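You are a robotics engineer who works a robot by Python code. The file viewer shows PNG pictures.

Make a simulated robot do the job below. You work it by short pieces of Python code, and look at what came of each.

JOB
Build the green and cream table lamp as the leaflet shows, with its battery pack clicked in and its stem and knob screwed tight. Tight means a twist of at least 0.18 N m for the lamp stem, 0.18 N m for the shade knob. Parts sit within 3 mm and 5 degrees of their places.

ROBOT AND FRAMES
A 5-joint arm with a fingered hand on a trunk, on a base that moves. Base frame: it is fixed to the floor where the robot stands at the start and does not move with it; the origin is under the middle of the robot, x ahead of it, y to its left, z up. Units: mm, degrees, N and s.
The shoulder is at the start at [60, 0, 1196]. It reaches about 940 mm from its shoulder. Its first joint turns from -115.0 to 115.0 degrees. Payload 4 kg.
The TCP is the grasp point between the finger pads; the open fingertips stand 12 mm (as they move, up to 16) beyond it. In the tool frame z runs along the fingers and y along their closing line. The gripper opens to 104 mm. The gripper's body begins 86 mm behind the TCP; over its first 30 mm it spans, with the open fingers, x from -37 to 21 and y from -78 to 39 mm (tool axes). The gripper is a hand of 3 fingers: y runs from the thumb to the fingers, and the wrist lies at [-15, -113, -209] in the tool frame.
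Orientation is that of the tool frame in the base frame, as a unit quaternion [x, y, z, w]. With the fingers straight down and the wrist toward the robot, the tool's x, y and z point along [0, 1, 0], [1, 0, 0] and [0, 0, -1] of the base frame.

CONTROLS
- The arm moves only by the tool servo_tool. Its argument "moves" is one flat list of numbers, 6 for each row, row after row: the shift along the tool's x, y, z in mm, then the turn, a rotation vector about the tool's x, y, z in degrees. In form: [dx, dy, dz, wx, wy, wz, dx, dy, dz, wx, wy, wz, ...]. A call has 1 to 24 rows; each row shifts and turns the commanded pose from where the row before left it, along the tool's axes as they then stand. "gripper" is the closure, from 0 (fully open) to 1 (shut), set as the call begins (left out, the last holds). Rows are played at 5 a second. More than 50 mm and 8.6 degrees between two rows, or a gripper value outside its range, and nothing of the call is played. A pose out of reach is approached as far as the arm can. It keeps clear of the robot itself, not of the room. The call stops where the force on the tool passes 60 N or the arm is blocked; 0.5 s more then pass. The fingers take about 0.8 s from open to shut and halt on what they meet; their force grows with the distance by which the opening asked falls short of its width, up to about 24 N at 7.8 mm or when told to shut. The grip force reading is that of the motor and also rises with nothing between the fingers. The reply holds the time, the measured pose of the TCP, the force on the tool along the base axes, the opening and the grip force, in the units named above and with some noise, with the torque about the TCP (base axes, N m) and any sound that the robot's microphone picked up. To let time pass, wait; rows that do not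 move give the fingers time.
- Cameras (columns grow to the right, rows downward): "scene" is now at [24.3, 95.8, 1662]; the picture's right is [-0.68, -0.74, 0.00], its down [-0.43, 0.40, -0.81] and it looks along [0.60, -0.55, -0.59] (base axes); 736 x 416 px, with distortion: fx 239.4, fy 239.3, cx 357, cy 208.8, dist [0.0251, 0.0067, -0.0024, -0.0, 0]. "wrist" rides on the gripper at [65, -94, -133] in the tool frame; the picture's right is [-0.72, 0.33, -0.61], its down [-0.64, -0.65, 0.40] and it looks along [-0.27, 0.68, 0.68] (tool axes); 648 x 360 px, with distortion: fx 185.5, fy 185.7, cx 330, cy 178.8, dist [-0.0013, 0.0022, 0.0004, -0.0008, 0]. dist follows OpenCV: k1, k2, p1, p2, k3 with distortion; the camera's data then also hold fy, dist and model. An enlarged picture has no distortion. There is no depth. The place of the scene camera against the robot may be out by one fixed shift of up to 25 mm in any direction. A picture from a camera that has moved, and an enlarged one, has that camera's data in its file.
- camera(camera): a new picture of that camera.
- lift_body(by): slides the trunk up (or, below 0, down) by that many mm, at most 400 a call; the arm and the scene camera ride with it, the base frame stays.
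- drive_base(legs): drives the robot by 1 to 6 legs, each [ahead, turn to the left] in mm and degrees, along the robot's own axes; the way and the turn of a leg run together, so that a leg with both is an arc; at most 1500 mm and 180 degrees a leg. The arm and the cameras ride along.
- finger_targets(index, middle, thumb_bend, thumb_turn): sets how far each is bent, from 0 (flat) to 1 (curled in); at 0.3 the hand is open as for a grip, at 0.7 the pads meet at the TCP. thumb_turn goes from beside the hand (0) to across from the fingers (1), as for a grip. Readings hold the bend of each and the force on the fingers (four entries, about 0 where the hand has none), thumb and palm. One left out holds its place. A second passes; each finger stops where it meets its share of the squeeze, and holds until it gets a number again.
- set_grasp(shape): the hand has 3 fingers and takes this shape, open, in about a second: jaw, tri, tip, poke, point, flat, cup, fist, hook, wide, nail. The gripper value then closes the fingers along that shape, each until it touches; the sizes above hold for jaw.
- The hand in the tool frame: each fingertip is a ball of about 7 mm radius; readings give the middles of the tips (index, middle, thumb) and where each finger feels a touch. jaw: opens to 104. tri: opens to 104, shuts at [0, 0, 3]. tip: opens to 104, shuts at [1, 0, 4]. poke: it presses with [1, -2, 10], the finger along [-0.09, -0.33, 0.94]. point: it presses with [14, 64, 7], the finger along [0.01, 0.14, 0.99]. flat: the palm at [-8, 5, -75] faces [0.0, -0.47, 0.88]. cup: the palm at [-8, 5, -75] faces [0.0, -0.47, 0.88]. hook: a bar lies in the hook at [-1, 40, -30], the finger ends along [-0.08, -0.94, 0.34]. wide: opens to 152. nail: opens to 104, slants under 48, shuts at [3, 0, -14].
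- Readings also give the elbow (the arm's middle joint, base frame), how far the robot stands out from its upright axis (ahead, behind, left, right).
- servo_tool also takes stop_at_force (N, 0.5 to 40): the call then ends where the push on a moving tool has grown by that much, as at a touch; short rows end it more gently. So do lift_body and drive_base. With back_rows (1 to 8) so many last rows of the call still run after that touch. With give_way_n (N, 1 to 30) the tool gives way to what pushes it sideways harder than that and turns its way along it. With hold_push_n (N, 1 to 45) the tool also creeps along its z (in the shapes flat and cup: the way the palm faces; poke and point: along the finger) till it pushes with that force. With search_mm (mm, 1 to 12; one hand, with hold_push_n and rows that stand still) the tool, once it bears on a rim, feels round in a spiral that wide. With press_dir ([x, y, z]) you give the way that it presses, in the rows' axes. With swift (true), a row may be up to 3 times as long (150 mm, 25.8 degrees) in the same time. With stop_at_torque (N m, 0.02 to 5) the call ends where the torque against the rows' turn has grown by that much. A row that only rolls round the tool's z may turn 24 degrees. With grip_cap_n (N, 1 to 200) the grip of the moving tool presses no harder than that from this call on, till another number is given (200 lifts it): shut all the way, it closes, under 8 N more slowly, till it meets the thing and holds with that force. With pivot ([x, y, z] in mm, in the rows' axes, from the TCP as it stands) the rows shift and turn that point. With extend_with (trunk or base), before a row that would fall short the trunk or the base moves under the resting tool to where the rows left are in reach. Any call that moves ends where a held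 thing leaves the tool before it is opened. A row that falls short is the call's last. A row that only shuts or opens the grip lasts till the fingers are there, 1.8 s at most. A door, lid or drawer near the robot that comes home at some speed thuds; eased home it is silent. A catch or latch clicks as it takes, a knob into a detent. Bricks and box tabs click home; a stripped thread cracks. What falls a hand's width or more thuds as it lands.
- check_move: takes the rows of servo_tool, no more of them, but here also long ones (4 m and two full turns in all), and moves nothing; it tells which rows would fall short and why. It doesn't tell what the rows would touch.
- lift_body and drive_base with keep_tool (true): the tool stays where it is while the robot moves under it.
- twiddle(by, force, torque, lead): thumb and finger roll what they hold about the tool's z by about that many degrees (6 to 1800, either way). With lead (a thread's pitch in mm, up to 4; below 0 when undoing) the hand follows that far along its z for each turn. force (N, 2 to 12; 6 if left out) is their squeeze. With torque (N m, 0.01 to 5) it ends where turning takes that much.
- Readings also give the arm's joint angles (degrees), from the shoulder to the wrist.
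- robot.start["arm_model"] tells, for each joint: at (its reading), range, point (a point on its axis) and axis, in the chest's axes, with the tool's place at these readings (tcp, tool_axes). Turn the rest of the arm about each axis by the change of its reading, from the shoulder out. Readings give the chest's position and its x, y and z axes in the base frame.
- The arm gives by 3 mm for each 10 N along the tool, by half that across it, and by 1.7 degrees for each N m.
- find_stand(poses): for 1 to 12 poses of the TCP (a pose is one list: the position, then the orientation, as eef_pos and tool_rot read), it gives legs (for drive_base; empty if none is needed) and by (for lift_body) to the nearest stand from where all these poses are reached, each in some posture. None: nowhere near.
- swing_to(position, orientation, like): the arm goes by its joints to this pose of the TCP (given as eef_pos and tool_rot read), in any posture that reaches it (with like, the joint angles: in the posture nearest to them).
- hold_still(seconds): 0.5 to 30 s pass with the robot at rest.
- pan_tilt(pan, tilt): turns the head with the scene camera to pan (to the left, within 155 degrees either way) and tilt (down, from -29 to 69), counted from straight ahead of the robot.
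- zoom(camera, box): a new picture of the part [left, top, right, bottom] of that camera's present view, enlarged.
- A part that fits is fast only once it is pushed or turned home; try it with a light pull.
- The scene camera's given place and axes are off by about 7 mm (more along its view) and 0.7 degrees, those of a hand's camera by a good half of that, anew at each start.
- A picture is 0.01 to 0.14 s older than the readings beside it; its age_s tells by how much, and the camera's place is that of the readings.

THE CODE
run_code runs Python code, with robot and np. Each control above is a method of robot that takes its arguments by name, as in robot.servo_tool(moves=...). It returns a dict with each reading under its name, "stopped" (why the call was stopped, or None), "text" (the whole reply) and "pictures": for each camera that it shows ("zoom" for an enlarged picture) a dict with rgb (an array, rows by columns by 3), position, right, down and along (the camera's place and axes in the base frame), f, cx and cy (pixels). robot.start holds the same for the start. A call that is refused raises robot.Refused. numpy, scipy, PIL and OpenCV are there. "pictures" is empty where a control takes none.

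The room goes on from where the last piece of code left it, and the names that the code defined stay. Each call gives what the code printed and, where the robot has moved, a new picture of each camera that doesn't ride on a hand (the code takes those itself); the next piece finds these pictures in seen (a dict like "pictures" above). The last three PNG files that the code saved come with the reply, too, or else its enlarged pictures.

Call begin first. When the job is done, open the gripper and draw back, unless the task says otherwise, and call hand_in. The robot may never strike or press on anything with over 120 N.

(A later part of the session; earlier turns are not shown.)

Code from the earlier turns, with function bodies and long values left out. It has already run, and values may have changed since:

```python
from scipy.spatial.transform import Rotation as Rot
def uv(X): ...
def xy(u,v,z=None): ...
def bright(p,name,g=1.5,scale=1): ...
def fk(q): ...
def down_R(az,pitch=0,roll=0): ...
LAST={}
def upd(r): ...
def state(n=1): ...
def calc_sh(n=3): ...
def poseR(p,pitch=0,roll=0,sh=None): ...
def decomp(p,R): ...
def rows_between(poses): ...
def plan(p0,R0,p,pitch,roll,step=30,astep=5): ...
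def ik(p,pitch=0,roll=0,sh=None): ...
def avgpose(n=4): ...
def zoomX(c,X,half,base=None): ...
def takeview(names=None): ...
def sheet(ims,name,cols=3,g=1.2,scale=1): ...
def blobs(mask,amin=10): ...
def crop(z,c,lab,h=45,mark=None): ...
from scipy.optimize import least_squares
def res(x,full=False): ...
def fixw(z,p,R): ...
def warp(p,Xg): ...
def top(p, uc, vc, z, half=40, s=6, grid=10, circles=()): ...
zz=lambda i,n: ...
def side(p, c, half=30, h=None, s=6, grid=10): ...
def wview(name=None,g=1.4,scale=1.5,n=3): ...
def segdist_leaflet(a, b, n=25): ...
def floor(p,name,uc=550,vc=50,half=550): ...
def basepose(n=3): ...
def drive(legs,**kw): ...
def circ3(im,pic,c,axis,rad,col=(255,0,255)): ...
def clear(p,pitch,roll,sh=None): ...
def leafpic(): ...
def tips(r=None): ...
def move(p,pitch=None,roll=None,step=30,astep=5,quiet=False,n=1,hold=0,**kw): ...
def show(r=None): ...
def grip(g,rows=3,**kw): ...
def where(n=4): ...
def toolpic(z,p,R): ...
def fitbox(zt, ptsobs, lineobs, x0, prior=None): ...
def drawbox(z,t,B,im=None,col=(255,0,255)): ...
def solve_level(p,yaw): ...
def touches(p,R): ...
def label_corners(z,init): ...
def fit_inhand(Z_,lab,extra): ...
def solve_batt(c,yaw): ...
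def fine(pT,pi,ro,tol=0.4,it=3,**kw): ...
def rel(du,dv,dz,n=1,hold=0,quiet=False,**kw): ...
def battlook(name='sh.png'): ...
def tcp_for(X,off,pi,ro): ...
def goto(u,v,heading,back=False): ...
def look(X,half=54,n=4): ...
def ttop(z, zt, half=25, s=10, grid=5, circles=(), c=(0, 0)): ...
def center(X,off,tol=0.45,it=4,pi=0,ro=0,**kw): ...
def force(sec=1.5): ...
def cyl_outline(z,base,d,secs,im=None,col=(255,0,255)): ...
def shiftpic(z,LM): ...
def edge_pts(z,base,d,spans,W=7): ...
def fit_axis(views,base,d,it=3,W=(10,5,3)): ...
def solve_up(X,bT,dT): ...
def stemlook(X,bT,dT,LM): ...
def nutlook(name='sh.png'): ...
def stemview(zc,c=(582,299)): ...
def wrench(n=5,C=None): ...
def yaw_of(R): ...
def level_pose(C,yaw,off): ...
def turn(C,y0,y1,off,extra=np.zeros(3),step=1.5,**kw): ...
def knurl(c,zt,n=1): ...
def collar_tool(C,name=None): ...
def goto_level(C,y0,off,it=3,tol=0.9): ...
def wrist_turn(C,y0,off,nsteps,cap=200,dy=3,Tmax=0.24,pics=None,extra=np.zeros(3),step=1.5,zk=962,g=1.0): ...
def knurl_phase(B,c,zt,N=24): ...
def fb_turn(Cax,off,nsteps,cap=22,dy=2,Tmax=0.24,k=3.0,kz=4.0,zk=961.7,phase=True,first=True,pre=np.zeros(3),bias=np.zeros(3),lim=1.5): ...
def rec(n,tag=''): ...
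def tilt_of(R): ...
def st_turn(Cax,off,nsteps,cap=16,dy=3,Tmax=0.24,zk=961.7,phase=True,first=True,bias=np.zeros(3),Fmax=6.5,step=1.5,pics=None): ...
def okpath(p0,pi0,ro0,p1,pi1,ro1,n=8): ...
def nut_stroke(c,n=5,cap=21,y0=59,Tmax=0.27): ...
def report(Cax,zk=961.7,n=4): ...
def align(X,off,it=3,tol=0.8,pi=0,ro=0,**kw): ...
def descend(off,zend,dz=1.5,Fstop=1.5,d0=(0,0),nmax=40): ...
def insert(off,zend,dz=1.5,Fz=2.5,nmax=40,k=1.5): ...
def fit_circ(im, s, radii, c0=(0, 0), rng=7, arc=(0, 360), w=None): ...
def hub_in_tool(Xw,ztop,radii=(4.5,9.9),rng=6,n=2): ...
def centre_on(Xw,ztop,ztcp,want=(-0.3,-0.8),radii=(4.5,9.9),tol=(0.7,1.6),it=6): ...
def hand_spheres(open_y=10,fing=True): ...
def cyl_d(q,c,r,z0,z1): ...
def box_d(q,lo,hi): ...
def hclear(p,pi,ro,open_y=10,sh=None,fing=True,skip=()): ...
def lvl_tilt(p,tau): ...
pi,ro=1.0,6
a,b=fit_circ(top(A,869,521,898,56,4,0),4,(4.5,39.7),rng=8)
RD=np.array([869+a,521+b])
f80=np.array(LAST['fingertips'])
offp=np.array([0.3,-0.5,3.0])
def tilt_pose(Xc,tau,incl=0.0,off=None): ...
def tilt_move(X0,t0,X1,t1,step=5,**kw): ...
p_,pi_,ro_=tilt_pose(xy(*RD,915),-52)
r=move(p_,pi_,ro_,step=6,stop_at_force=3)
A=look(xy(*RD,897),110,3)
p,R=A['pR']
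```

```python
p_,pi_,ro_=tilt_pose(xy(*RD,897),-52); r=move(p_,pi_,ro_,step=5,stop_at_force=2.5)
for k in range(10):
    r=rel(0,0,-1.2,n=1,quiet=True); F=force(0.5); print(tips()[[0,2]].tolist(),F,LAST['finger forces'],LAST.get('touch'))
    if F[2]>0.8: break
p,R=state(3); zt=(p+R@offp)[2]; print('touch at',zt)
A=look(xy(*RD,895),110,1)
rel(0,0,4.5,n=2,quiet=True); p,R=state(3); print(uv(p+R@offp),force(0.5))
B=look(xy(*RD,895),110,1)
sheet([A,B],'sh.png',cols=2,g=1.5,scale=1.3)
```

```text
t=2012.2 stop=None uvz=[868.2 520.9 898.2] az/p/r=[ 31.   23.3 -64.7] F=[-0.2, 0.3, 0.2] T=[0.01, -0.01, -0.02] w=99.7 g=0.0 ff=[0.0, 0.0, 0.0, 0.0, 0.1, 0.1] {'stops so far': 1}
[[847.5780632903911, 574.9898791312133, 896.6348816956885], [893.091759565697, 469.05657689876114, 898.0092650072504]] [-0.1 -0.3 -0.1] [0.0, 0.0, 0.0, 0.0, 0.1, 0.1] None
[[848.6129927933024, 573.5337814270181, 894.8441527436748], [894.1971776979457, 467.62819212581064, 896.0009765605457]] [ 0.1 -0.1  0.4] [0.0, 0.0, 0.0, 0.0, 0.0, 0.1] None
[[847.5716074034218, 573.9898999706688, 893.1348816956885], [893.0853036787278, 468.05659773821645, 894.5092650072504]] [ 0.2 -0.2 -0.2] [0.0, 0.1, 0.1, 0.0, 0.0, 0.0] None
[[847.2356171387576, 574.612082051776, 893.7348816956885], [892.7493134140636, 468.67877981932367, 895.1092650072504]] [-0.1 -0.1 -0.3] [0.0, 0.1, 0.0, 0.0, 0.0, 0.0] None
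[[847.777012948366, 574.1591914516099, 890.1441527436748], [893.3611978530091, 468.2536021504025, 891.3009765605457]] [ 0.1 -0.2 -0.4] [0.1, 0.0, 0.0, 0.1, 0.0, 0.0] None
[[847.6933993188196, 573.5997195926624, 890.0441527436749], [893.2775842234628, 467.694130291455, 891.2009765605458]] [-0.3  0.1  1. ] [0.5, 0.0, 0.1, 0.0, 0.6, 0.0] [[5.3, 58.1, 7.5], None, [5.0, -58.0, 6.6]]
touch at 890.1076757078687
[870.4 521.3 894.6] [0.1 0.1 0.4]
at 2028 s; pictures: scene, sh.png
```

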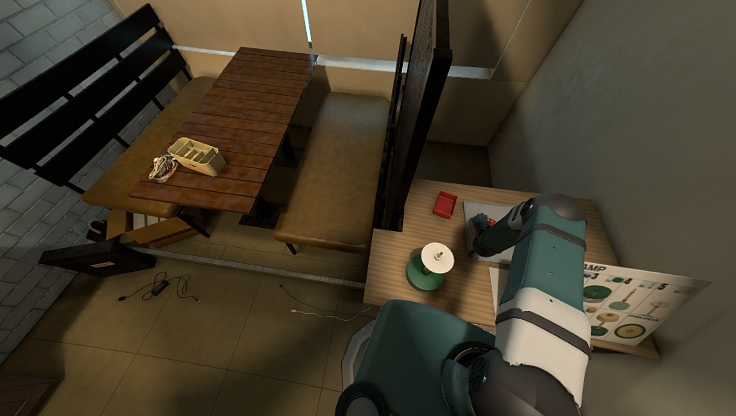

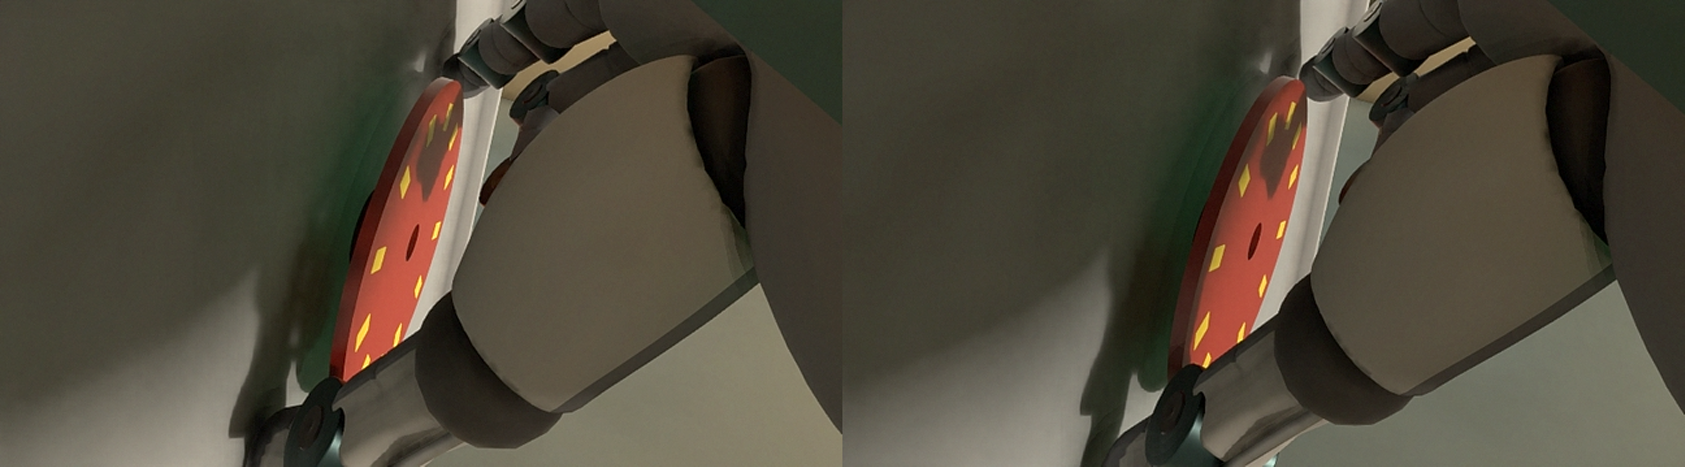

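```python
r=upd(robot.servo_tool(moves=[0.]*6*10,gripper=1.0,grip_cap_n=5)); show(r); print(LAST['fingertips'],force(1))
A=look(xy(*RD,895),110,1)
r=rel(0,0,8,n=3); print(force(1),LAST['fingertips'],LAST.get('touch'))
r=upd(robot.hold_still(seconds=3)); print(r['fingertips'],r['finger forces'],r.get('touch'))
B=look(xy(*RD,903),110,1)
sheet([A,B],'sh.png',cols=2,g=1.5,scale=1.3)
```

```text
t=2030.5 stop=None uvz=[868.2 520.9 896.6] az/p/r=[ 31.   23.2 -64.6] F=[0.0, -0.2, 0.0] T=[0.01, -0.02, 0.01] w=71.9 g=5.2 ff=[4.8, 0.0, 0.1, 0.1, 4.7, 0.0] {'mean force': [0.08, 0.04, 0.04], 'touch': [[-0.4, 40.3, 3.5], None, [-0.4, -38.4, 2.2]], 'stops so far': 1}
[[0.1, 43.1, 5.2], [-8.7, -3.9, -55.8], [-0.2, -44.9, 2.6]] [-0.1  0.2  0.1]
t=2033.6 stop=None uvz=[867.9 520.3 905.3] az/p/r=[ 31.   23.2 -64.6] F=[0.1, 1.3, 0.0] T=[0.0, 0.01, 0.04] w=74.3 g=5.6 ff=[4.6, 0.0, 0.0, 0.0, 4.5, 0.1] {'touch': [[-0.2, 38.9, 4.3], None, [-1.1, -39.7, 4.5]], 'stops so far': 1}
[ 0.3  0.1 -0.1] [[0.1, 43.1, 5.2], [-8.5, -3.3, -57.0], [-0.1, -44.6, 2.9]] [[0.0, 38.5, 4.2], None, [-0.1, -39.5, 3.5]]
[[0.1, 43.1, 5.2], [-8.5, -3.3, -57.0], [-0.1, -44.6, 2.9]] [4.6, 0.0, 0.1, 0.0, 4.7, 0.0] [[-0.5, 38.7, 4.1], None, [0.6, -39.3, 2.7]]
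at 2038 s; pictures: scene, sh.png
```

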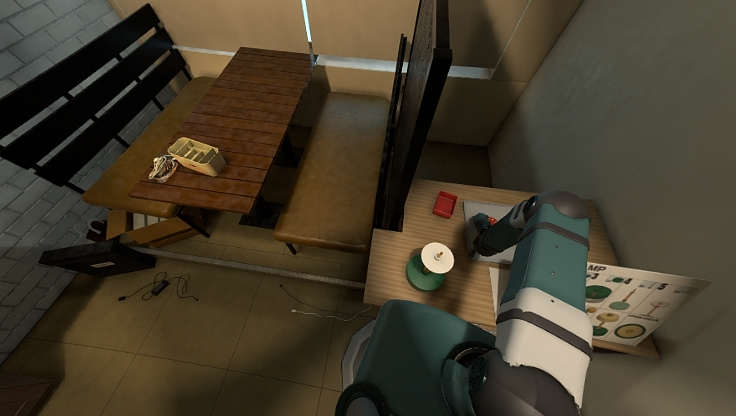

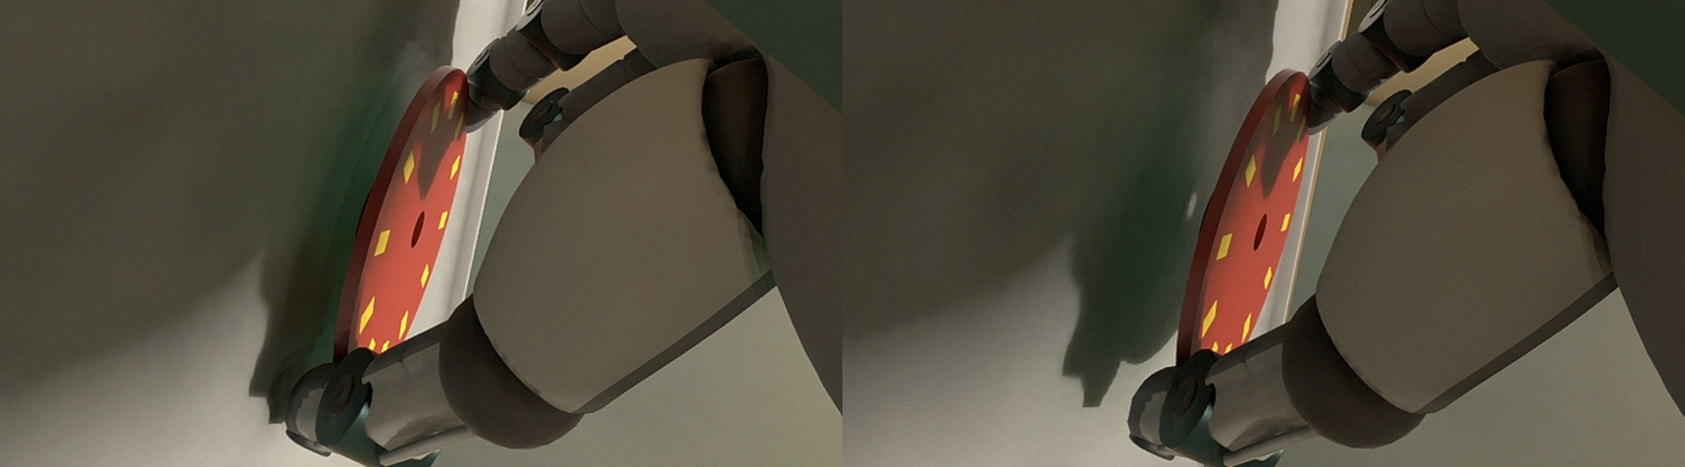

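```python
p,R=state(1); X0=p+R@offp
r=tilt_move(X0,-52,xy(866,524,932),-52); 
r=tilt_move(xy(866,524,932),-52,xy(858,532,932),0,step=4); p,R=state(1); print(uv(p+R@offp),tilt_of(R),LAST['finger forces'],LAST.get('touch'))
A=look(p,110,1)
if LAST['finger forces'][0]>2:
    r=tilt_move(xy(858,532,932),0,xy(848,545,932),68,step=4); p,R=state(1); print(uv(p+R@offp),tilt_of(R),LAST['finger forces'],LAST.get('touch'))
B=look(p,110,1); S=zoomX('scene',p,40)
sheet([A,B,S],'sh.png',cols=2,g=1.5,scale=1.2)
```

```text
[858.3 532.4 931.1] -0.0 [4.6, 0.0, 0.0, 0.1, 4.8, 0.1] [[0.8, 38.5, 4.0], None, [-0.6, -38.5, 2.9]]
[848.8 545.2 931.2] 68.1 [4.8, 0.1, 0.0, 0.0, 4.6, 0.0] [[0.0, 38.8, 3.9], None, [-0.2, -39.3, 3.4]]
at 2049 s; pictures: scene, sh.png
```

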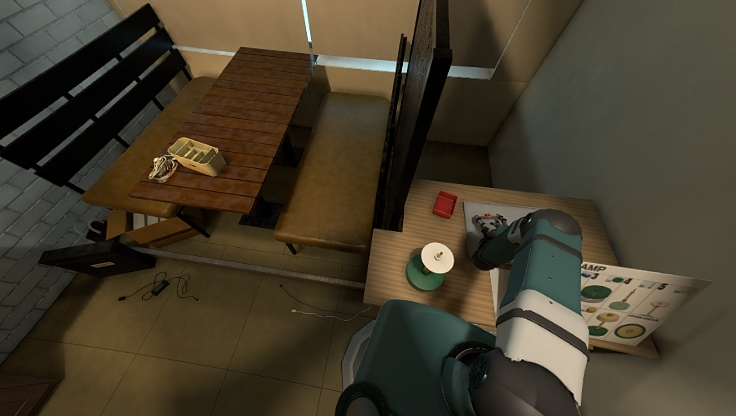

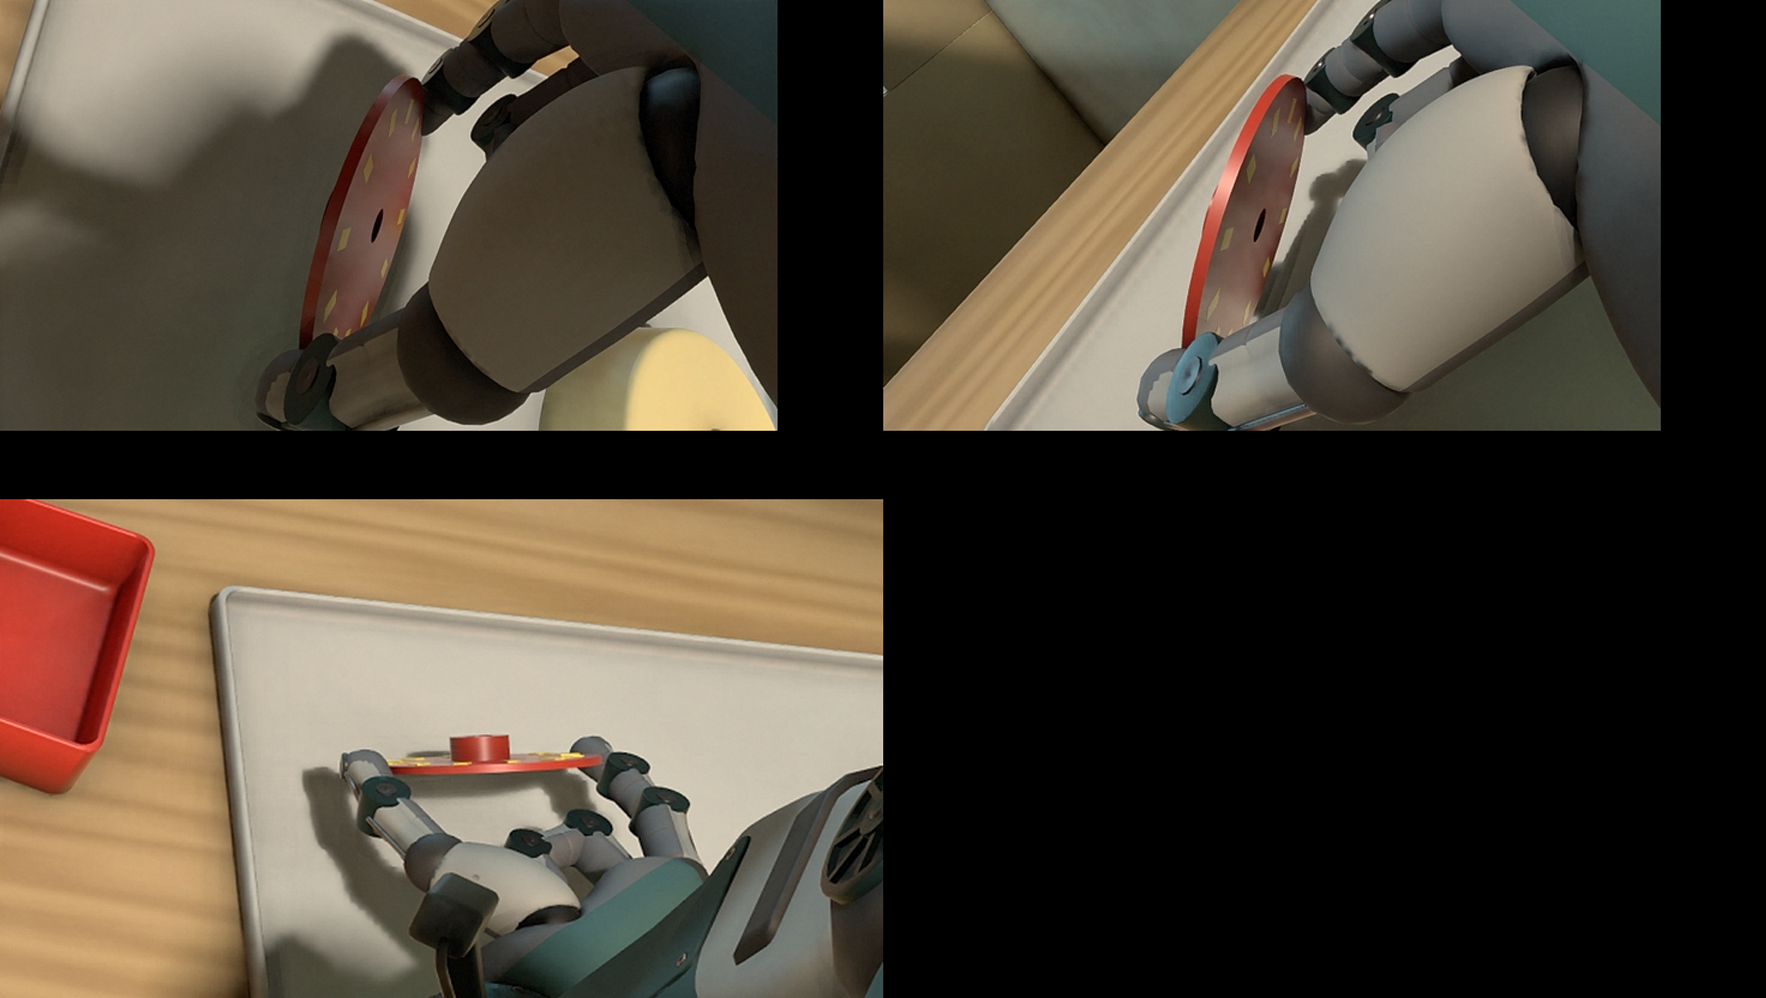

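```python
p,R=state(2); Xc=p+R@offp; xh=np.cross(R[:,1],[0,0,-1.]); xh/=np.linalg.norm(xh)
r=tilt_move(Xc,68,Xc-[0,0,8],68); p,R=state(1)
for k in range(8):
    r=rel(0,0,-1.2,n=1,quiet=True); F=force(0.5); print(round(tips()[[0,2],2].mean(),1),F,LAST['finger forces'])
    if F[2]>0.7 or tips()[[0,2],2].mean()<917.5: break
p,R=state(2); Xc=p+R@offp; ims=[look(p,110,1)]
beta=np.degrees(np.arcsin(min(0.87,(Xc[2]-884.5)/40))); E=Xc+40*np.cos(np.radians(beta))*xh-[0,0,40*np.sin(np.radians(beta))]; print(beta,uv(E))
tau=68
for b2,t2 in [(48,68),(38,66),(28,62),(19,56)]:
    X2=E-40*np.cos(np.radians(b2))*xh+[0,0,40*np.sin(np.radians(b2))]
    r=tilt_move(Xc,tau,(Xc+X2)/2,(tau+t2)/2,step=1.5); r=tilt_move((Xc+X2)/2,(tau+t2)/2,X2,t2,step=1.5); Xc,tau=X2,t2
    F=force(0.5); print(b2,r['stopped'],round(tips()[[0,2],2].mean(),1),F,LAST['finger forces'],LAST.get('touch')); ims.append(look(np.array(LAST['eef_pos']),110,1))
    if F[2]>5 or LAST['finger forces'][0]<1: break
sheet(ims+[zoomX('scene',p,40)],'sh.png',cols=3,g=1.5,scale=0.85)
```

```text
920.5 [-0.  -0.1 -0.5] [4.7, 0.0, 0.0, 0.0, 4.7, 0.1]
920.7 [-0.  -0.3 -0.2] [4.6, 0.1, 0.1, 0.0, 4.6, 0.1]
919.7 [ 0.1 -0.1  0.4] [4.7, 0.0, 0.0, 0.0, 4.7, 0.1]
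918.1 [ 0.1  0.1 -0.1] [4.7, 0.0, 0.0, 0.0, 4.7, 0.0]
917.5 [ 0.1 -0.1 -0. ] [4.7, 0.0, 0.1, 0.1, 4.6, 0.1]
57.55504460287549 [842.  566.6 884.5]
48 None 912.1 [ 0.1 -0.2 -0.2] [4.4, 0.1, 0.1, 0.0, 4.5, 0.0] [[0.1, 37.9, 3.9], None, [-1.0, -38.6, 3.7]]
38 None 907.7 [-0.1 -0.1  0.6] [4.7, 0.0, 0.0, 0.1, 4.5, 0.0] [[0.4, 37.8, 2.8], None, [0.1, -38.7, 2.9]]
28 None 900.4 [ 0.2 -0.3  0.8] [4.8, 0.7, 0.1, 0.0, 4.7, 0.0] [[0.0, 38.4, 3.8], [-1.6, 6.0, -36.3], [-0.3, -38.7, 2.9]]
t=2068.1 stop=stopped in row 1: the held thing left the tool; the commanded pose is now the measured one uvz=[853.1 527.5 900.9] az/p/r=[26.6 28.6 70.1] F=[0.1, 0.7, -0.6] T=[0.0, 0.0, 0.01] w=39.5 g=0.0 ff=[0.1, 0.0, 0.0, 0.0, 0.0, 0.0] {'stops so far': 1, 'stopped in row 1': 'the held thing left the tool; the commanded pose is now the measured one'}
19 stopped in row 1: the held thing left the tool; the commanded pose is now the measured one 899.9 [-0.1  0.3 -0.1] [0.0, 0.1, 0.0, 0.0, 0.0, 0.0] None
at 2070 s; pictures: scene, sh.png
```

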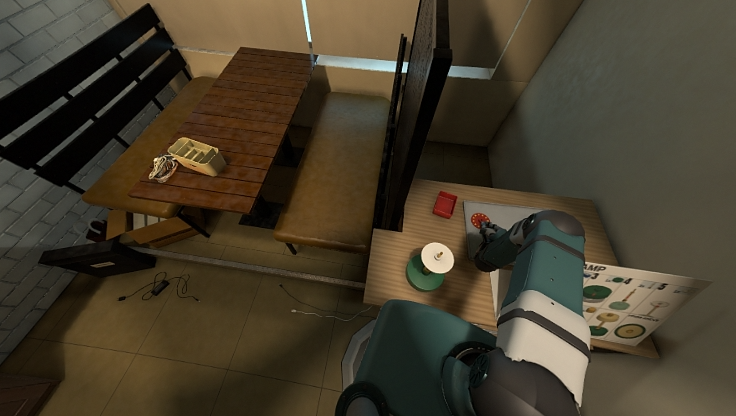

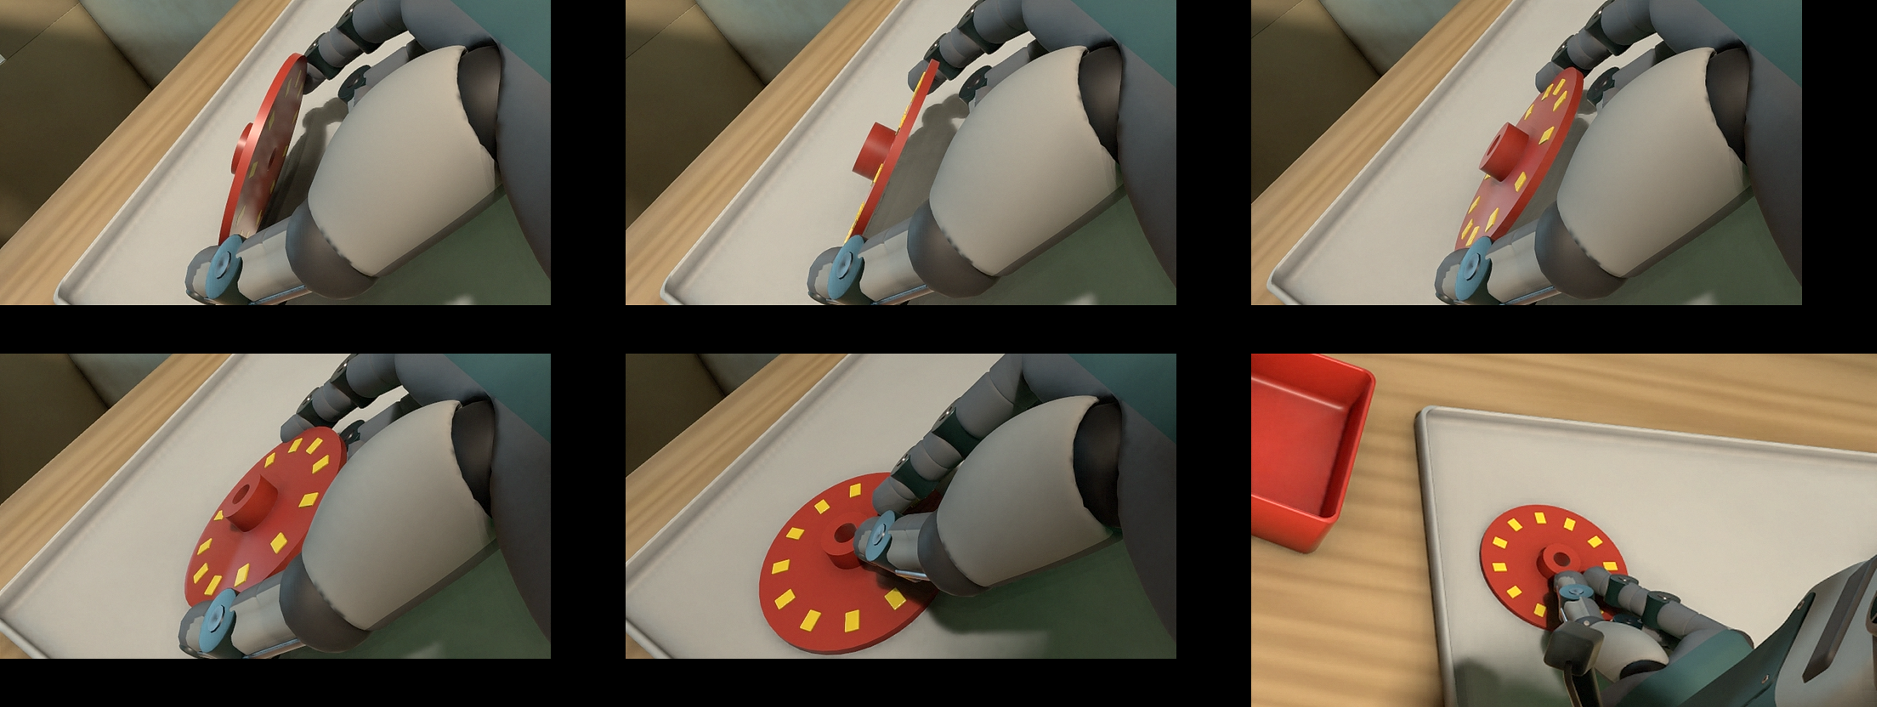

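```python
p,R=state(1); Xc=p+R@offp; t=tilt_of(R)
r=tilt_move(Xc,t,Xc+[0,0,45]-6*xh,t); r=tilt_move(Xc+[0,0,45]-6*xh,t,xy(845,552,955),0,step=5)
r=upd(robot.set_grasp(shape='jaw')); grip(0.68,3,grip_cap_n=6)
move(xy(842,553,935),0,0,step=10)
A=look(xy(843,553,895),80,3); a,b=fit_circ(top(A,843,553,897.5,25,8,0),8,(4.5,9.9),rng=12); X=(843+a,553+b); print(X)
sheet([A,top(A,*X,897.5,25,8,5,circles=[(*X,4.5),(*X,10)])],'sh.png',cols=2,g=1.6)
```

```text
t=2077.2 stop=None uvz=[845.5 553.  958.5] az/p/r=[30.3 -0.   0.3] F=[0.1, 0.0, -0.5] T=[0.04, 0.0, 0.02] w=33.6 g=0.0 ff=[0.0, 0.0, 0.0, 0.1, 0.1, 0.1] {'mean force': [0.03, 0.18, 0.12], 'stops so far': 1}
t=2078.7 stop=None uvz=[842.4 553.  933.1] az/p/r=[30.6 -0.1  0. ] F=[-0.6, -0.1, 0.1] T=[-0.04, 0.0, 0.01] w=34.0 g=0.0 ff=[0.1, 0.0, 0.0, 0.0, 0.0, 0.0] {'stops so far': 1}
(np.float64(838.75), np.float64(546.25))
at 2080 s; pictures: scene, sh.png
```

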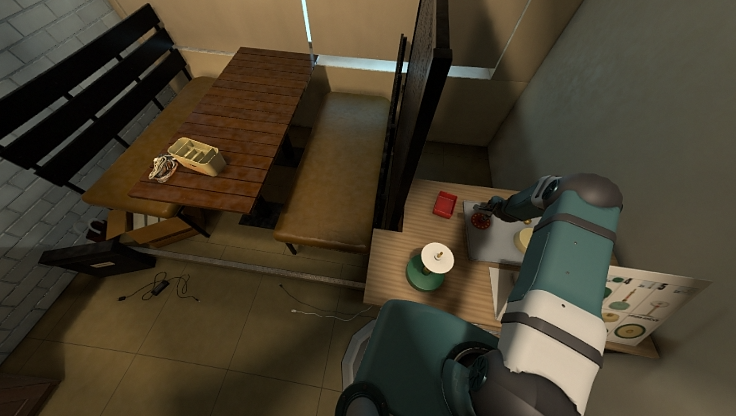

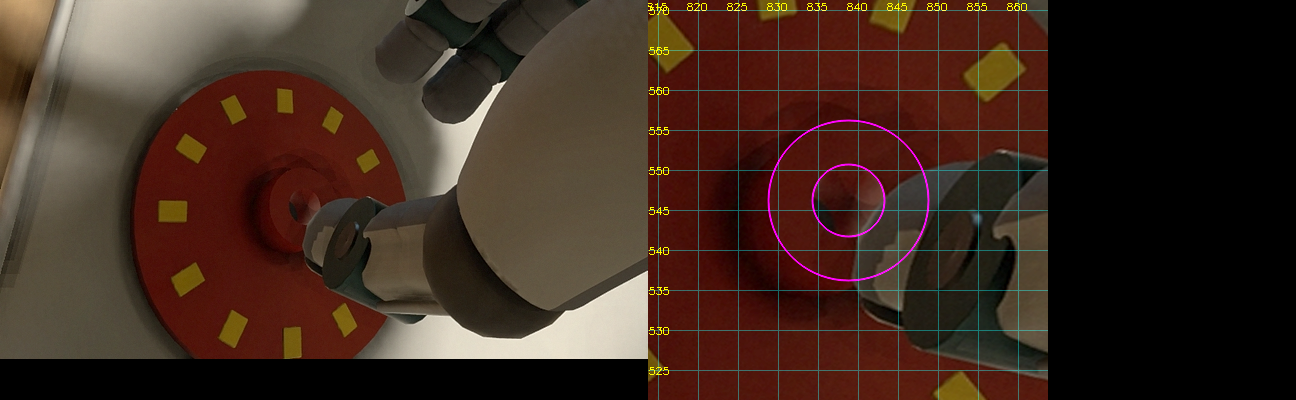

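```python
move(tcp_for(xy(*X,908),np.array([0.0,-0.8,0]),0,0),0,0,step=6,stop_at_force=3,quiet=True)
X,ims=centre_on(X,897.5,899.5,want=(0.0,-0.8))
for k in range(6):
    r=rel(0,0,-0.9,n=1,quiet=True); F=force(0.5); print(LAST['eef_pos'][2],F,LAST['finger forces'])
    if F[2]>2.0: break
t,w,im,p,R=hub_in_tool(X,LAST['eef_pos'][2]-0.2); print(t)
r=upd(robot.servo_tool(moves=[0.]*6*4,gripper=0.84,grip_cap_n=6)); print(r['width'],r['finger forces'],r['fingertips'],r.get('touch'),r['mean force'])
r=upd(robot.servo_tool(moves=[0.]*6*9,gripper=1.0,grip_cap_n=6)); print(r['width'],r['finger forces'],r['fingertips'],r.get('touch'),r['mean force'])
r=rel(0,0,15,n=4); ims=[im]
for k in range(4):
    r=upd(robot.hold_still(seconds=5)); print(r['fingertips'],r['finger forces'],r.get('touch'))
    H=look(np.array(r['eef_pos']),60,1); ims.append(ttop(H,0.2,22,9))
sheet(ims,'sh.png',cols=5,g=1.9,scale=0.95)
```

```text
[ 0.  -0.7 11.7] [838.9 545.9 897.5] 909.2
[-0.1 -1.3  1.3] [838.5 546.9 897.5] 898.8
898.8 [0.  0.2 1.1] [0.7, 0.0, 0.0, 0.0, 0.3, 0.1]
898.8 [ 0.  -0.1  0.9] [0.7, 0.0, 0.0, 0.1, 0.4, 0.0]
899.5 [ 0.  -0.5  2.2] [0.7, 0.0, 0.1, 0.0, 1.6, 0.0]
[-0.4 -1.8  0.7]
16.9 [2.8, 0.4, 0.1, 0.0, 1.5, 0.0] [[6.2, 12.5, 3.2], [-10.8, 13.5, 3.1], [0.1, -15.0, 1.3]] [[6.9, 9.2, 8.3], [-9.3, 7.9, 2.9], [-1.9, -9.2, 2.7]] [0.13, 0.06, 2.15]
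16.4 [1.7, 1.8, 0.0, 0.0, 3.0, 0.0] [[6.0, 12.3, 2.9], [-10.9, 12.9, 3.9], [0.1, -15.0, 1.3]] [[2.8, 7.6, 3.0], [-8.7, 9.1, 6.2], [-1.0, -11.2, 3.9]] [0.29, 0.62, 1.67]
t=2096.9 stop=None uvz=[838.5 547.  910.8] az/p/r=[30.7 -0.2  0.3] F=[0.2, 0.2, -0.6] T=[0.03, -0.01, -0.01] w=16.4 g=4.8 ff=[1.6, 1.1, 0.0, 0.1, 2.4, 0.1] {'touch': [[2.9, 7.6, 4.2], [-9.0, 8.4, 4.0], [-2.2, -9.2, 3.6]], 'stops so far': 1}
[[5.3, 11.8, 4.1], [-10.9, 13.1, 3.3], [0.2, -15.2, 2.7]] [1.7, 1.9, 0.0, 0.1, 3.0, 0.1] [[2.3, 7.1, 3.6], [-9.4, 7.5, 4.2], [-2.2, -9.2, 4.0]]
[[5.6, 11.1, 4.1], [-10.9, 12.9, 4.4], [1.8, -15.4, 2.6]] [2.1, 2.3, 0.0, 0.0, 3.7, 0.0] [[4.3, 5.6, 3.5], [-8.8, 8.4, 4.2], [-1.4, -9.7, 3.8]]
[[5.6, 11.1, 4.1], [-10.5, 12.2, 3.7], [0.1, -15.6, 3.1]] [1.5, 2.3, 0.1, 0.0, 3.3, 0.0] [[3.8, 5.9, 4.2], [-9.3, 6.7, 4.5], [-1.8, -10.0, 4.0]]
[[5.6, 11.1, 4.1], [-11.1, 13.4, 4.6], [0.1, -15.6, 3.1]] [1.9, 1.9, 0.0, 0.0, 3.2, 0.0] [[4.8, 6.7, 3.6], [-8.7, 6.9, 3.9], [-2.5, -10.4, 3.4]]
at 2119 s; pictures: scene, sh.png
```

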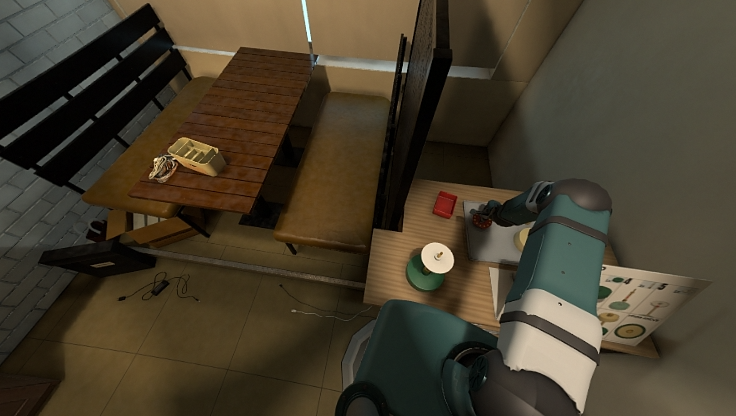

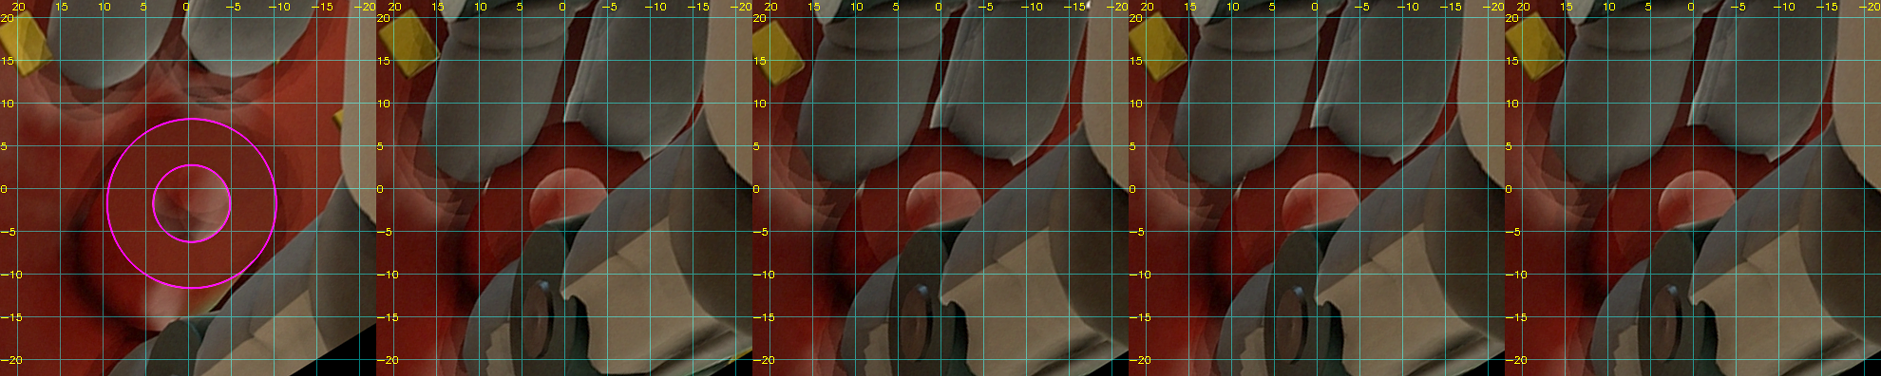

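```python
from scipy import ndimage
def led_pose(zguess=10.2,show_=False):
    p,R=state(1); A=fixw(zoomX('wrist',p+R@[8,-3,10],75),p,R); q=toolpic(A,None,None)
    s=6; half=50; n=2*half*s; a=(np.arange(n)-n/2)/s; XX,YY=np.meshgrid(-a,-a)
    im=warp(q,np.dstack([XX,YY,np.full_like(XX,zguess)])).astype(np.float32)
    m=(im[...,1]>0.55*im[...,0])&(im[...,2]<0.45*im[...,1])&(im[...,0]>25); m=ndimage.binary_opening(m,iterations=2)
    lab,nl=ndimage.label(m); pts=[]
    for i in range(1,nl+1):
        ar=(lab==i).sum()/s/s
        if 20<ar<45: c=ndimage.center_of_mass(lab==i); pts.append([-(c[1]-n/2)/s,-(c[0]-n/2)/s,zguess])
    pts=np.array(pts); 
    if len(pts)<4: return None
    cam=q['position']; pts=pts[np.argsort(np.arctan2(pts[:,1],pts[:,0]))]
    def f(x):
        Rr=Rot.from_rotvec([x[3],x[4],0]).as_matrix()@Rot.from_euler('z',x[5]).as_matrix(); nrm=Rr[:,2]; c=x[:3]; out=[]
        for P_ in pts:
            d=P_-cam; h=cam+d*((c-cam)@nrm)/(d@nrm); l=Rr.T@(h-c); k=np.round(np.arctan2(l[1],l[0])/(np.pi/6))*np.pi/6; out+=[l[0]-RL*np.cos(k),l[1]-RL*np.sin(k)]
        return out
    ph=np.angle(np.mean(np.exp(12j*np.arctan2(pts[:,1]+2,pts[:,0]+0.5))))/12
    sol=least_squares(f,[-0.5,-2,zguess,0,0,ph]); x=sol.x
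    return np.r_[x[:3],np.degrees(x[3:])].round(2).tolist(),len(pts),round(float(np.sqrt(2*sol.cost/len(pts))),2),pts[:,:2].mean(0).round(2).tolist()
RL=31.0
for k in range(6):
    print(LAST['time'],led_pose(),LAST['finger forces'])
    if k%2: rel(10,0,0,n=1,quiet=True); rel(-10,0,0,n=1,quiet=True)
    else: upd(robot.hold_still(seconds=4))
```

```text
2118.9 ([-1.92, -0.55, 11.18, -2.11, -2.83, -2.67], 8, 0.59, [7.4, -11.09]) [1.9, 1.9, 0.1, 0.0, 3.2, 0.1]
2123.4 ([-2.65, 0.73, 12.82, -1.93, -2.84, -4.29], 7, 0.37, [12.25, -10.59]) [1.9, 1.9, 0.0, 0.0, 3.4, 0.1]
2126.1 ([-2.07, -0.71, 11.04, -0.57, -2.43, -3.61], 6, 0.05, [17.37, -8.08]) [1.9, 1.9, 0.0, 0.0, 3.3, 0.0]
2130.6 ([-2.05, -0.78, 11.0, -0.5, -2.35, -3.56], 6, 0.04, [17.37, -8.09]) [1.9, 1.8, 0.0, 0.1, 3.3, 0.0]
2133.8 ([-6.43, 2.45, 16.85, 1.0, -26.73, -2.99], 7, 2.65, [5.74, -10.71]) [0.0, 0.0, 0.1, 0.0, 0.0, 0.0]
2138.3 ([-6.3, 2.3, 16.69, 1.09, -26.67, -2.99], 7, 2.65, [5.81, -10.77]) [0.1, 0.0, 0.0, 0.0, 0.1, 0.1]
at 2141 s; pictures: scene, 3397_zoom.png, 3404_zoom.png, 3408_zoom.png
```

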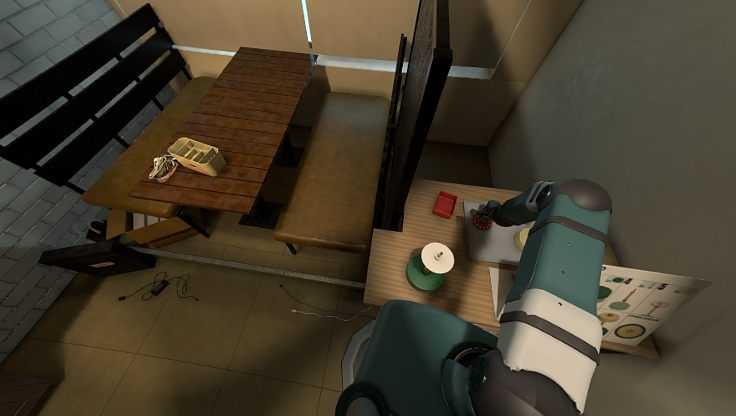

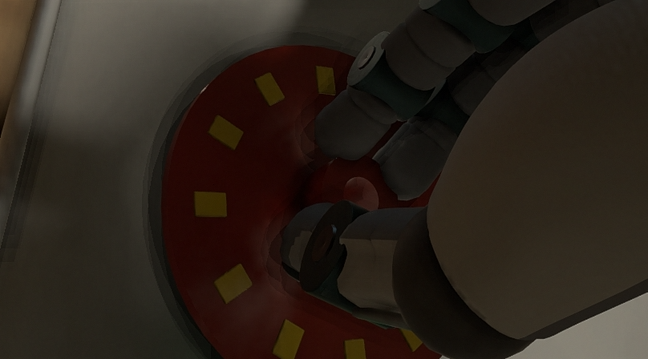

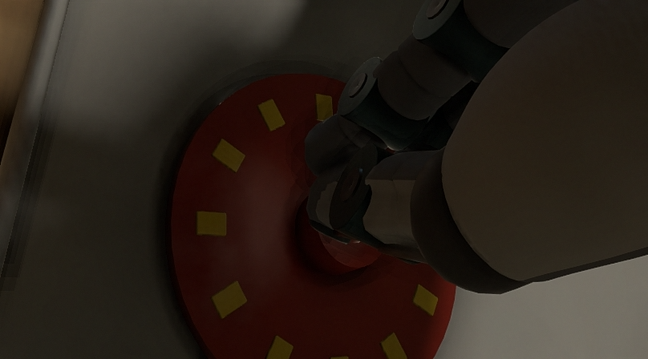

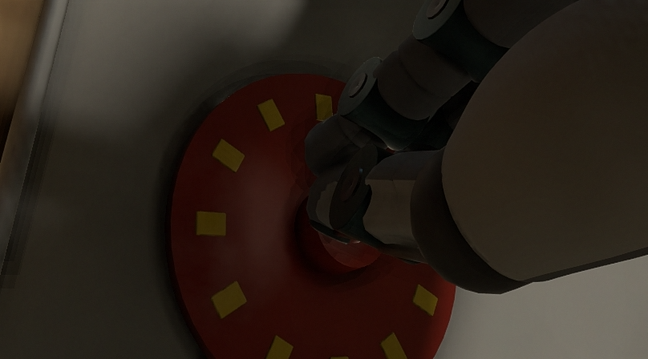

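```python
rel(0,0,25,n=3,quiet=True)
r=upd(robot.set_grasp(shape='nail'))
ims=[]
for g_ in (0.6,0.71,0.81):
    grip(g_,3); print(g_,LAST['width'],LAST['bend'],LAST['fingertips']); ims.append(look(np.array(LAST['eef_pos']),60,1))
grip(0.68,3)
A=look(xy(838,543,895),80,3); a,b=fit_circ(top(A,838,543,897.5,25,8,0),8,(4.5,9.9),rng=12); X=(838+a,543+b); print(X)
sheet(ims+[top(A,*X,897.5,25,7,5,circles=[(*X,4.5),(*X,10)])],'sh.png',cols=2,g=1.9,scale=1.2)
```

```text
t=2145.3 stop=None uvz=[837.4 547.8 937.4] az/p/r=[30.8 -0.2  0.1] F=[0.4, 0.4, -0.4] T=[0.02, -0.04, -0.01] w=41.7 g=0.1 ff=[0.1, 0.0, 0.1, 0.0, 0.0, 0.1] {'mean force': [-0.07, -0.16, 0.09], 'stops so far': 1}
0.6 41.7 [0.63, 0.93, 0.42, 1.0] [[1.1, 27.8, -13.5], [-9.3, -3.9, -46.6], [1.2, -27.5, -15.7]]
t=2147.3 stop=None uvz=[837.4 547.8 937.4] az/p/r=[30.8 -0.2  0.1] F=[-0.7, -0.9, 0.0] T=[-0.02, 0.01, -0.02] w=28.6 g=0.2 ff=[0.0, 0.0, 0.0, 0.0, 0.0, 0.0] {'mean force': [-0.06, -0.06, -0.01], 'stops so far': 1}
0.71 28.6 [0.7, 0.93, 0.5, 1.0] [[1.9, 21.9, -13.8], [-9.3, -3.9, -46.6], [1.7, -22.9, -14.2]]
t=2149.3 stop=None uvz=[837.4 547.8 937.4] az/p/r=[30.8 -0.2  0.1] F=[-0.3, 0.2, -0.6] T=[-0.01, -0.01, -0.03] w=19.9 g=0.1 ff=[0.0, 0.1, 0.0, 0.0, 0.1, 0.0] {'mean force': [0.09, 0.08, -0.06], 'stops so far': 1}
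0.81 19.9 [0.72, 0.93, 0.5, 1.0] [[2.8, 17.1, -12.9], [-9.3, -3.9, -46.6], [3.0, -18.7, -15.0]]
t=2150.8 stop=None uvz=[837.4 547.8 937.4] az/p/r=[30.8 -0.2  0.1] F=[0.0, -0.2, 0.3] T=[-0.01, 0.0, -0.01] w=33.5 g=0.1 ff=[0.0, 0.0, 0.1, 0.1, 0.0, 0.0] {'mean force': [-0.04, 0.13, -0.22], 'stops so far': 1}
(np.float64(844.75), np.float64(543.5))
at 2152 s; pictures: scene, sh.png
```

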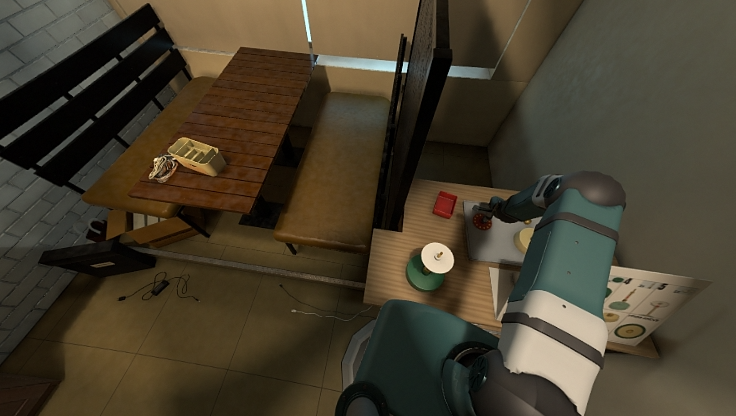

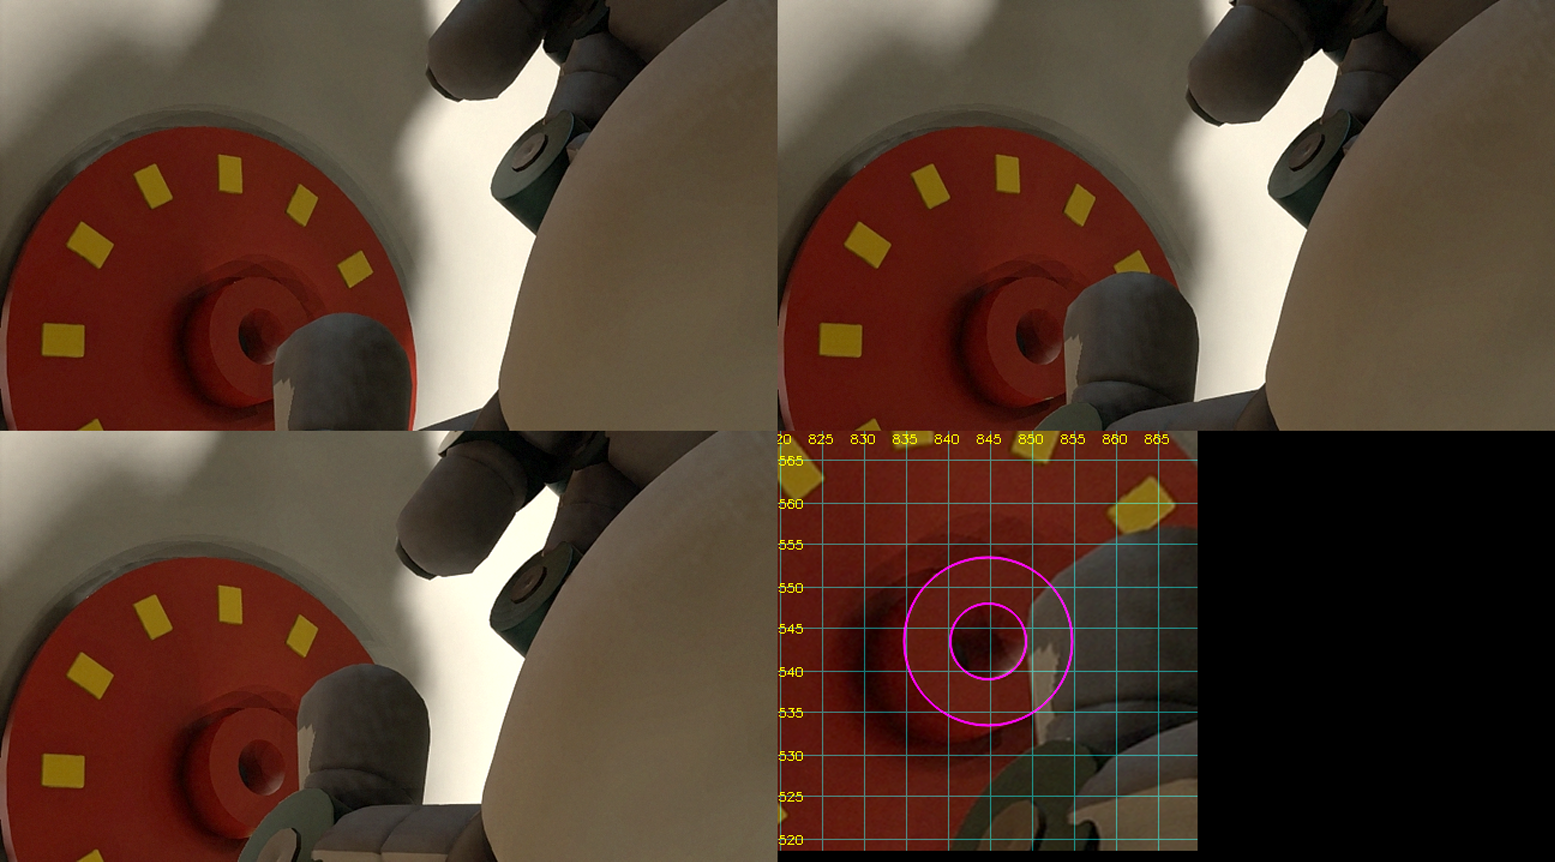

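```python
r=upd(robot.set_grasp(shape='tip')); grip(0.66,3,grip_cap_n=6); print(LAST['fingertips'])
move(tcp_for(xy(*X,908),np.array([0.5,-0.8,0]),0,0),0,0,step=6,stop_at_force=3,quiet=True)
X,ims=centre_on(X,897.5,899.5,want=(0.5,-0.8),tol=(0.6,1.6))
for k in range(6):
    r=rel(0,0,-0.9,n=1,quiet=True); F=force(0.5); print(LAST['eef_pos'][2],F,LAST['finger forces'])
    if F[2]>1.2: break
t,w,im,p,R=hub_in_tool(X,LAST['eef_pos'][2]-0.2); print(t)
r=upd(robot.servo_tool(moves=[0.]*6*10,gripper=1.0,grip_cap_n=7)); print(r['width'],r['finger forces'],r['fingertips'],r.get('touch'),r['mean force'])
r=rel(0,0,13,n=4)
for k in range(8):
    print(LAST['time'],led_pose(),LAST['finger forces'],LAST.get('touch'))
    if LAST['finger forces'][0]<1: break
    if k%2: rel(10,0,0,n=1,quiet=True); rel(-10,8,0,n=1,quiet=True); rel(0,-8,5,n=1,quiet=True); rel(0,0,-5,n=1,quiet=True)
    else: upd(robot.hold_still(seconds=6))
H=look(np.array(LAST['eef_pos']),60,1); sheet([im,ttop(H,0.5,22,9)],'sh.png',cols=2,g=1.9)
```

```text
t=2155.3 stop=None uvz=[837.4 547.8 937.4] az/p/r=[30.8 -0.2  0.1] F=[-0.2, 0.3, -0.6] T=[0.02, 0.02, -0.01] w=36.3 g=0.0 ff=[0.0, 0.0, 0.0, 0.1, 0.0, 0.1] {'mean force': [0.0, -0.2, -0.11], 'stops so far': 1}
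[[-0.4, 24.7, 3.7], [-9.3, -3.9, -46.6], [-0.7, -25.8, 3.4]]
[ 0.1 -0.9 11. ] [844.8 543.7 897.5] 908.5
[ 1.1 -1.2  1.5] [845.2 542.7 897.5] 899.0
898.8 [-0.3 -0.   2.3] [1.5, 0.0, 0.1, 0.0, 0.9, 0.1]
[ 1.6 -1.9  0.6]
15.2 [6.9, 0.0, 0.0, 0.1, 9.7, 0.0] [[1.1, 11.9, 4.4], [-8.8, -3.3, -54.8], [-0.2, -17.5, 2.5]] [[-1.2, 8.8, 5.5], None, [-0.1, -14.1, 6.2]] [-0.07, 0.11, 3.51]
t=2167.3 stop=None uvz=[846.8 543.4 910.7] az/p/r=[29.8  0.2 -0.3] F=[-0.6, 0.4, -0.4] T=[0.0, -0.01, -0.03] w=15.8 g=3.1 ff=[2.8, 0.1, 0.0, 0.0, 2.7, 0.1] {'touch': [[-2.1, 8.4, 4.1], None, [-2.2, -11.7, 3.6]], 'stops so far': 1}
2167.3 ([-0.23, -2.06, 10.66, -0.1, -1.13, -1.79], 7, 0.02, [14.28, -3.54]) [2.8, 0.0, 0.0, 0.1, 2.7, 0.1] [[-2.9, 8.8, 3.7], None, [-2.6, -12.0, 3.3]]
2173.8 ([-0.24, -2.06, 10.64, -0.11, -1.18, -1.79], 7, 0.02, [14.26, -3.54]) [2.9, 0.1, 0.0, 0.1, 2.6, 0.1] [[-2.2, 9.0, 2.9], None, [-2.0, -10.8, 2.0]]
2178.7 ([-0.32, -1.97, 10.69, -0.09, -1.36, -1.81], 7, 0.05, [14.22, -3.52]) [2.7, 0.0, 0.0, 0.1, 2.6, 0.0] [[-2.5, 8.7, 4.0], None, [-1.6, -11.5, 3.1]]
2185.2 ([-0.35, -1.93, 10.77, -0.14, -1.33, -1.83], 7, 0.04, [14.21, -3.53]) [2.7, 0.1, 0.0, 0.1, 2.6, 0.0] [[-2.4, 9.0, 3.7], None, [-2.3, -11.6, 2.7]]
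2190.0 ([-0.82, -0.94, 12.09, -0.67, -1.68, -2.02], 8, 0.34, [10.41, -6.5]) [2.7, 0.0, 0.0, 0.1, 2.7, 0.0] [[-2.2, 8.5, 4.2], None, [-2.0, -11.0, 2.8]]
2196.5 ([-0.8, -1.0, 11.99, -0.65, -1.65, -2.02], 8, 0.32, [10.39, -6.5]) [2.7, 0.1, 0.0, 0.0, 2.7, 0.0] [[-2.0, 8.4, 3.9], None, [-1.9, -11.1, 3.0]]
2201.6 ([-0.88, -0.77, 12.31, -0.8, -1.58, -2.11], 8, 0.41, [10.43, -6.47]) [2.7, 0.1, 0.0, 0.0, 2.7, 0.0] [[-1.7, 8.8, 3.5], None, [-1.9, -11.6, 2.9]]
2208.1 ([-0.86, -0.8, 12.29, -0.79, -1.57, -2.1], 8, 0.41, [10.43, -6.47]) [2.7, 0.0, 0.0, 0.0, 2.6, 0.0] [[-2.0, 8.9, 4.0], None, [-2.8, -11.1, 2.9]]
at 2214 s; pictures: scene, sh.png
```

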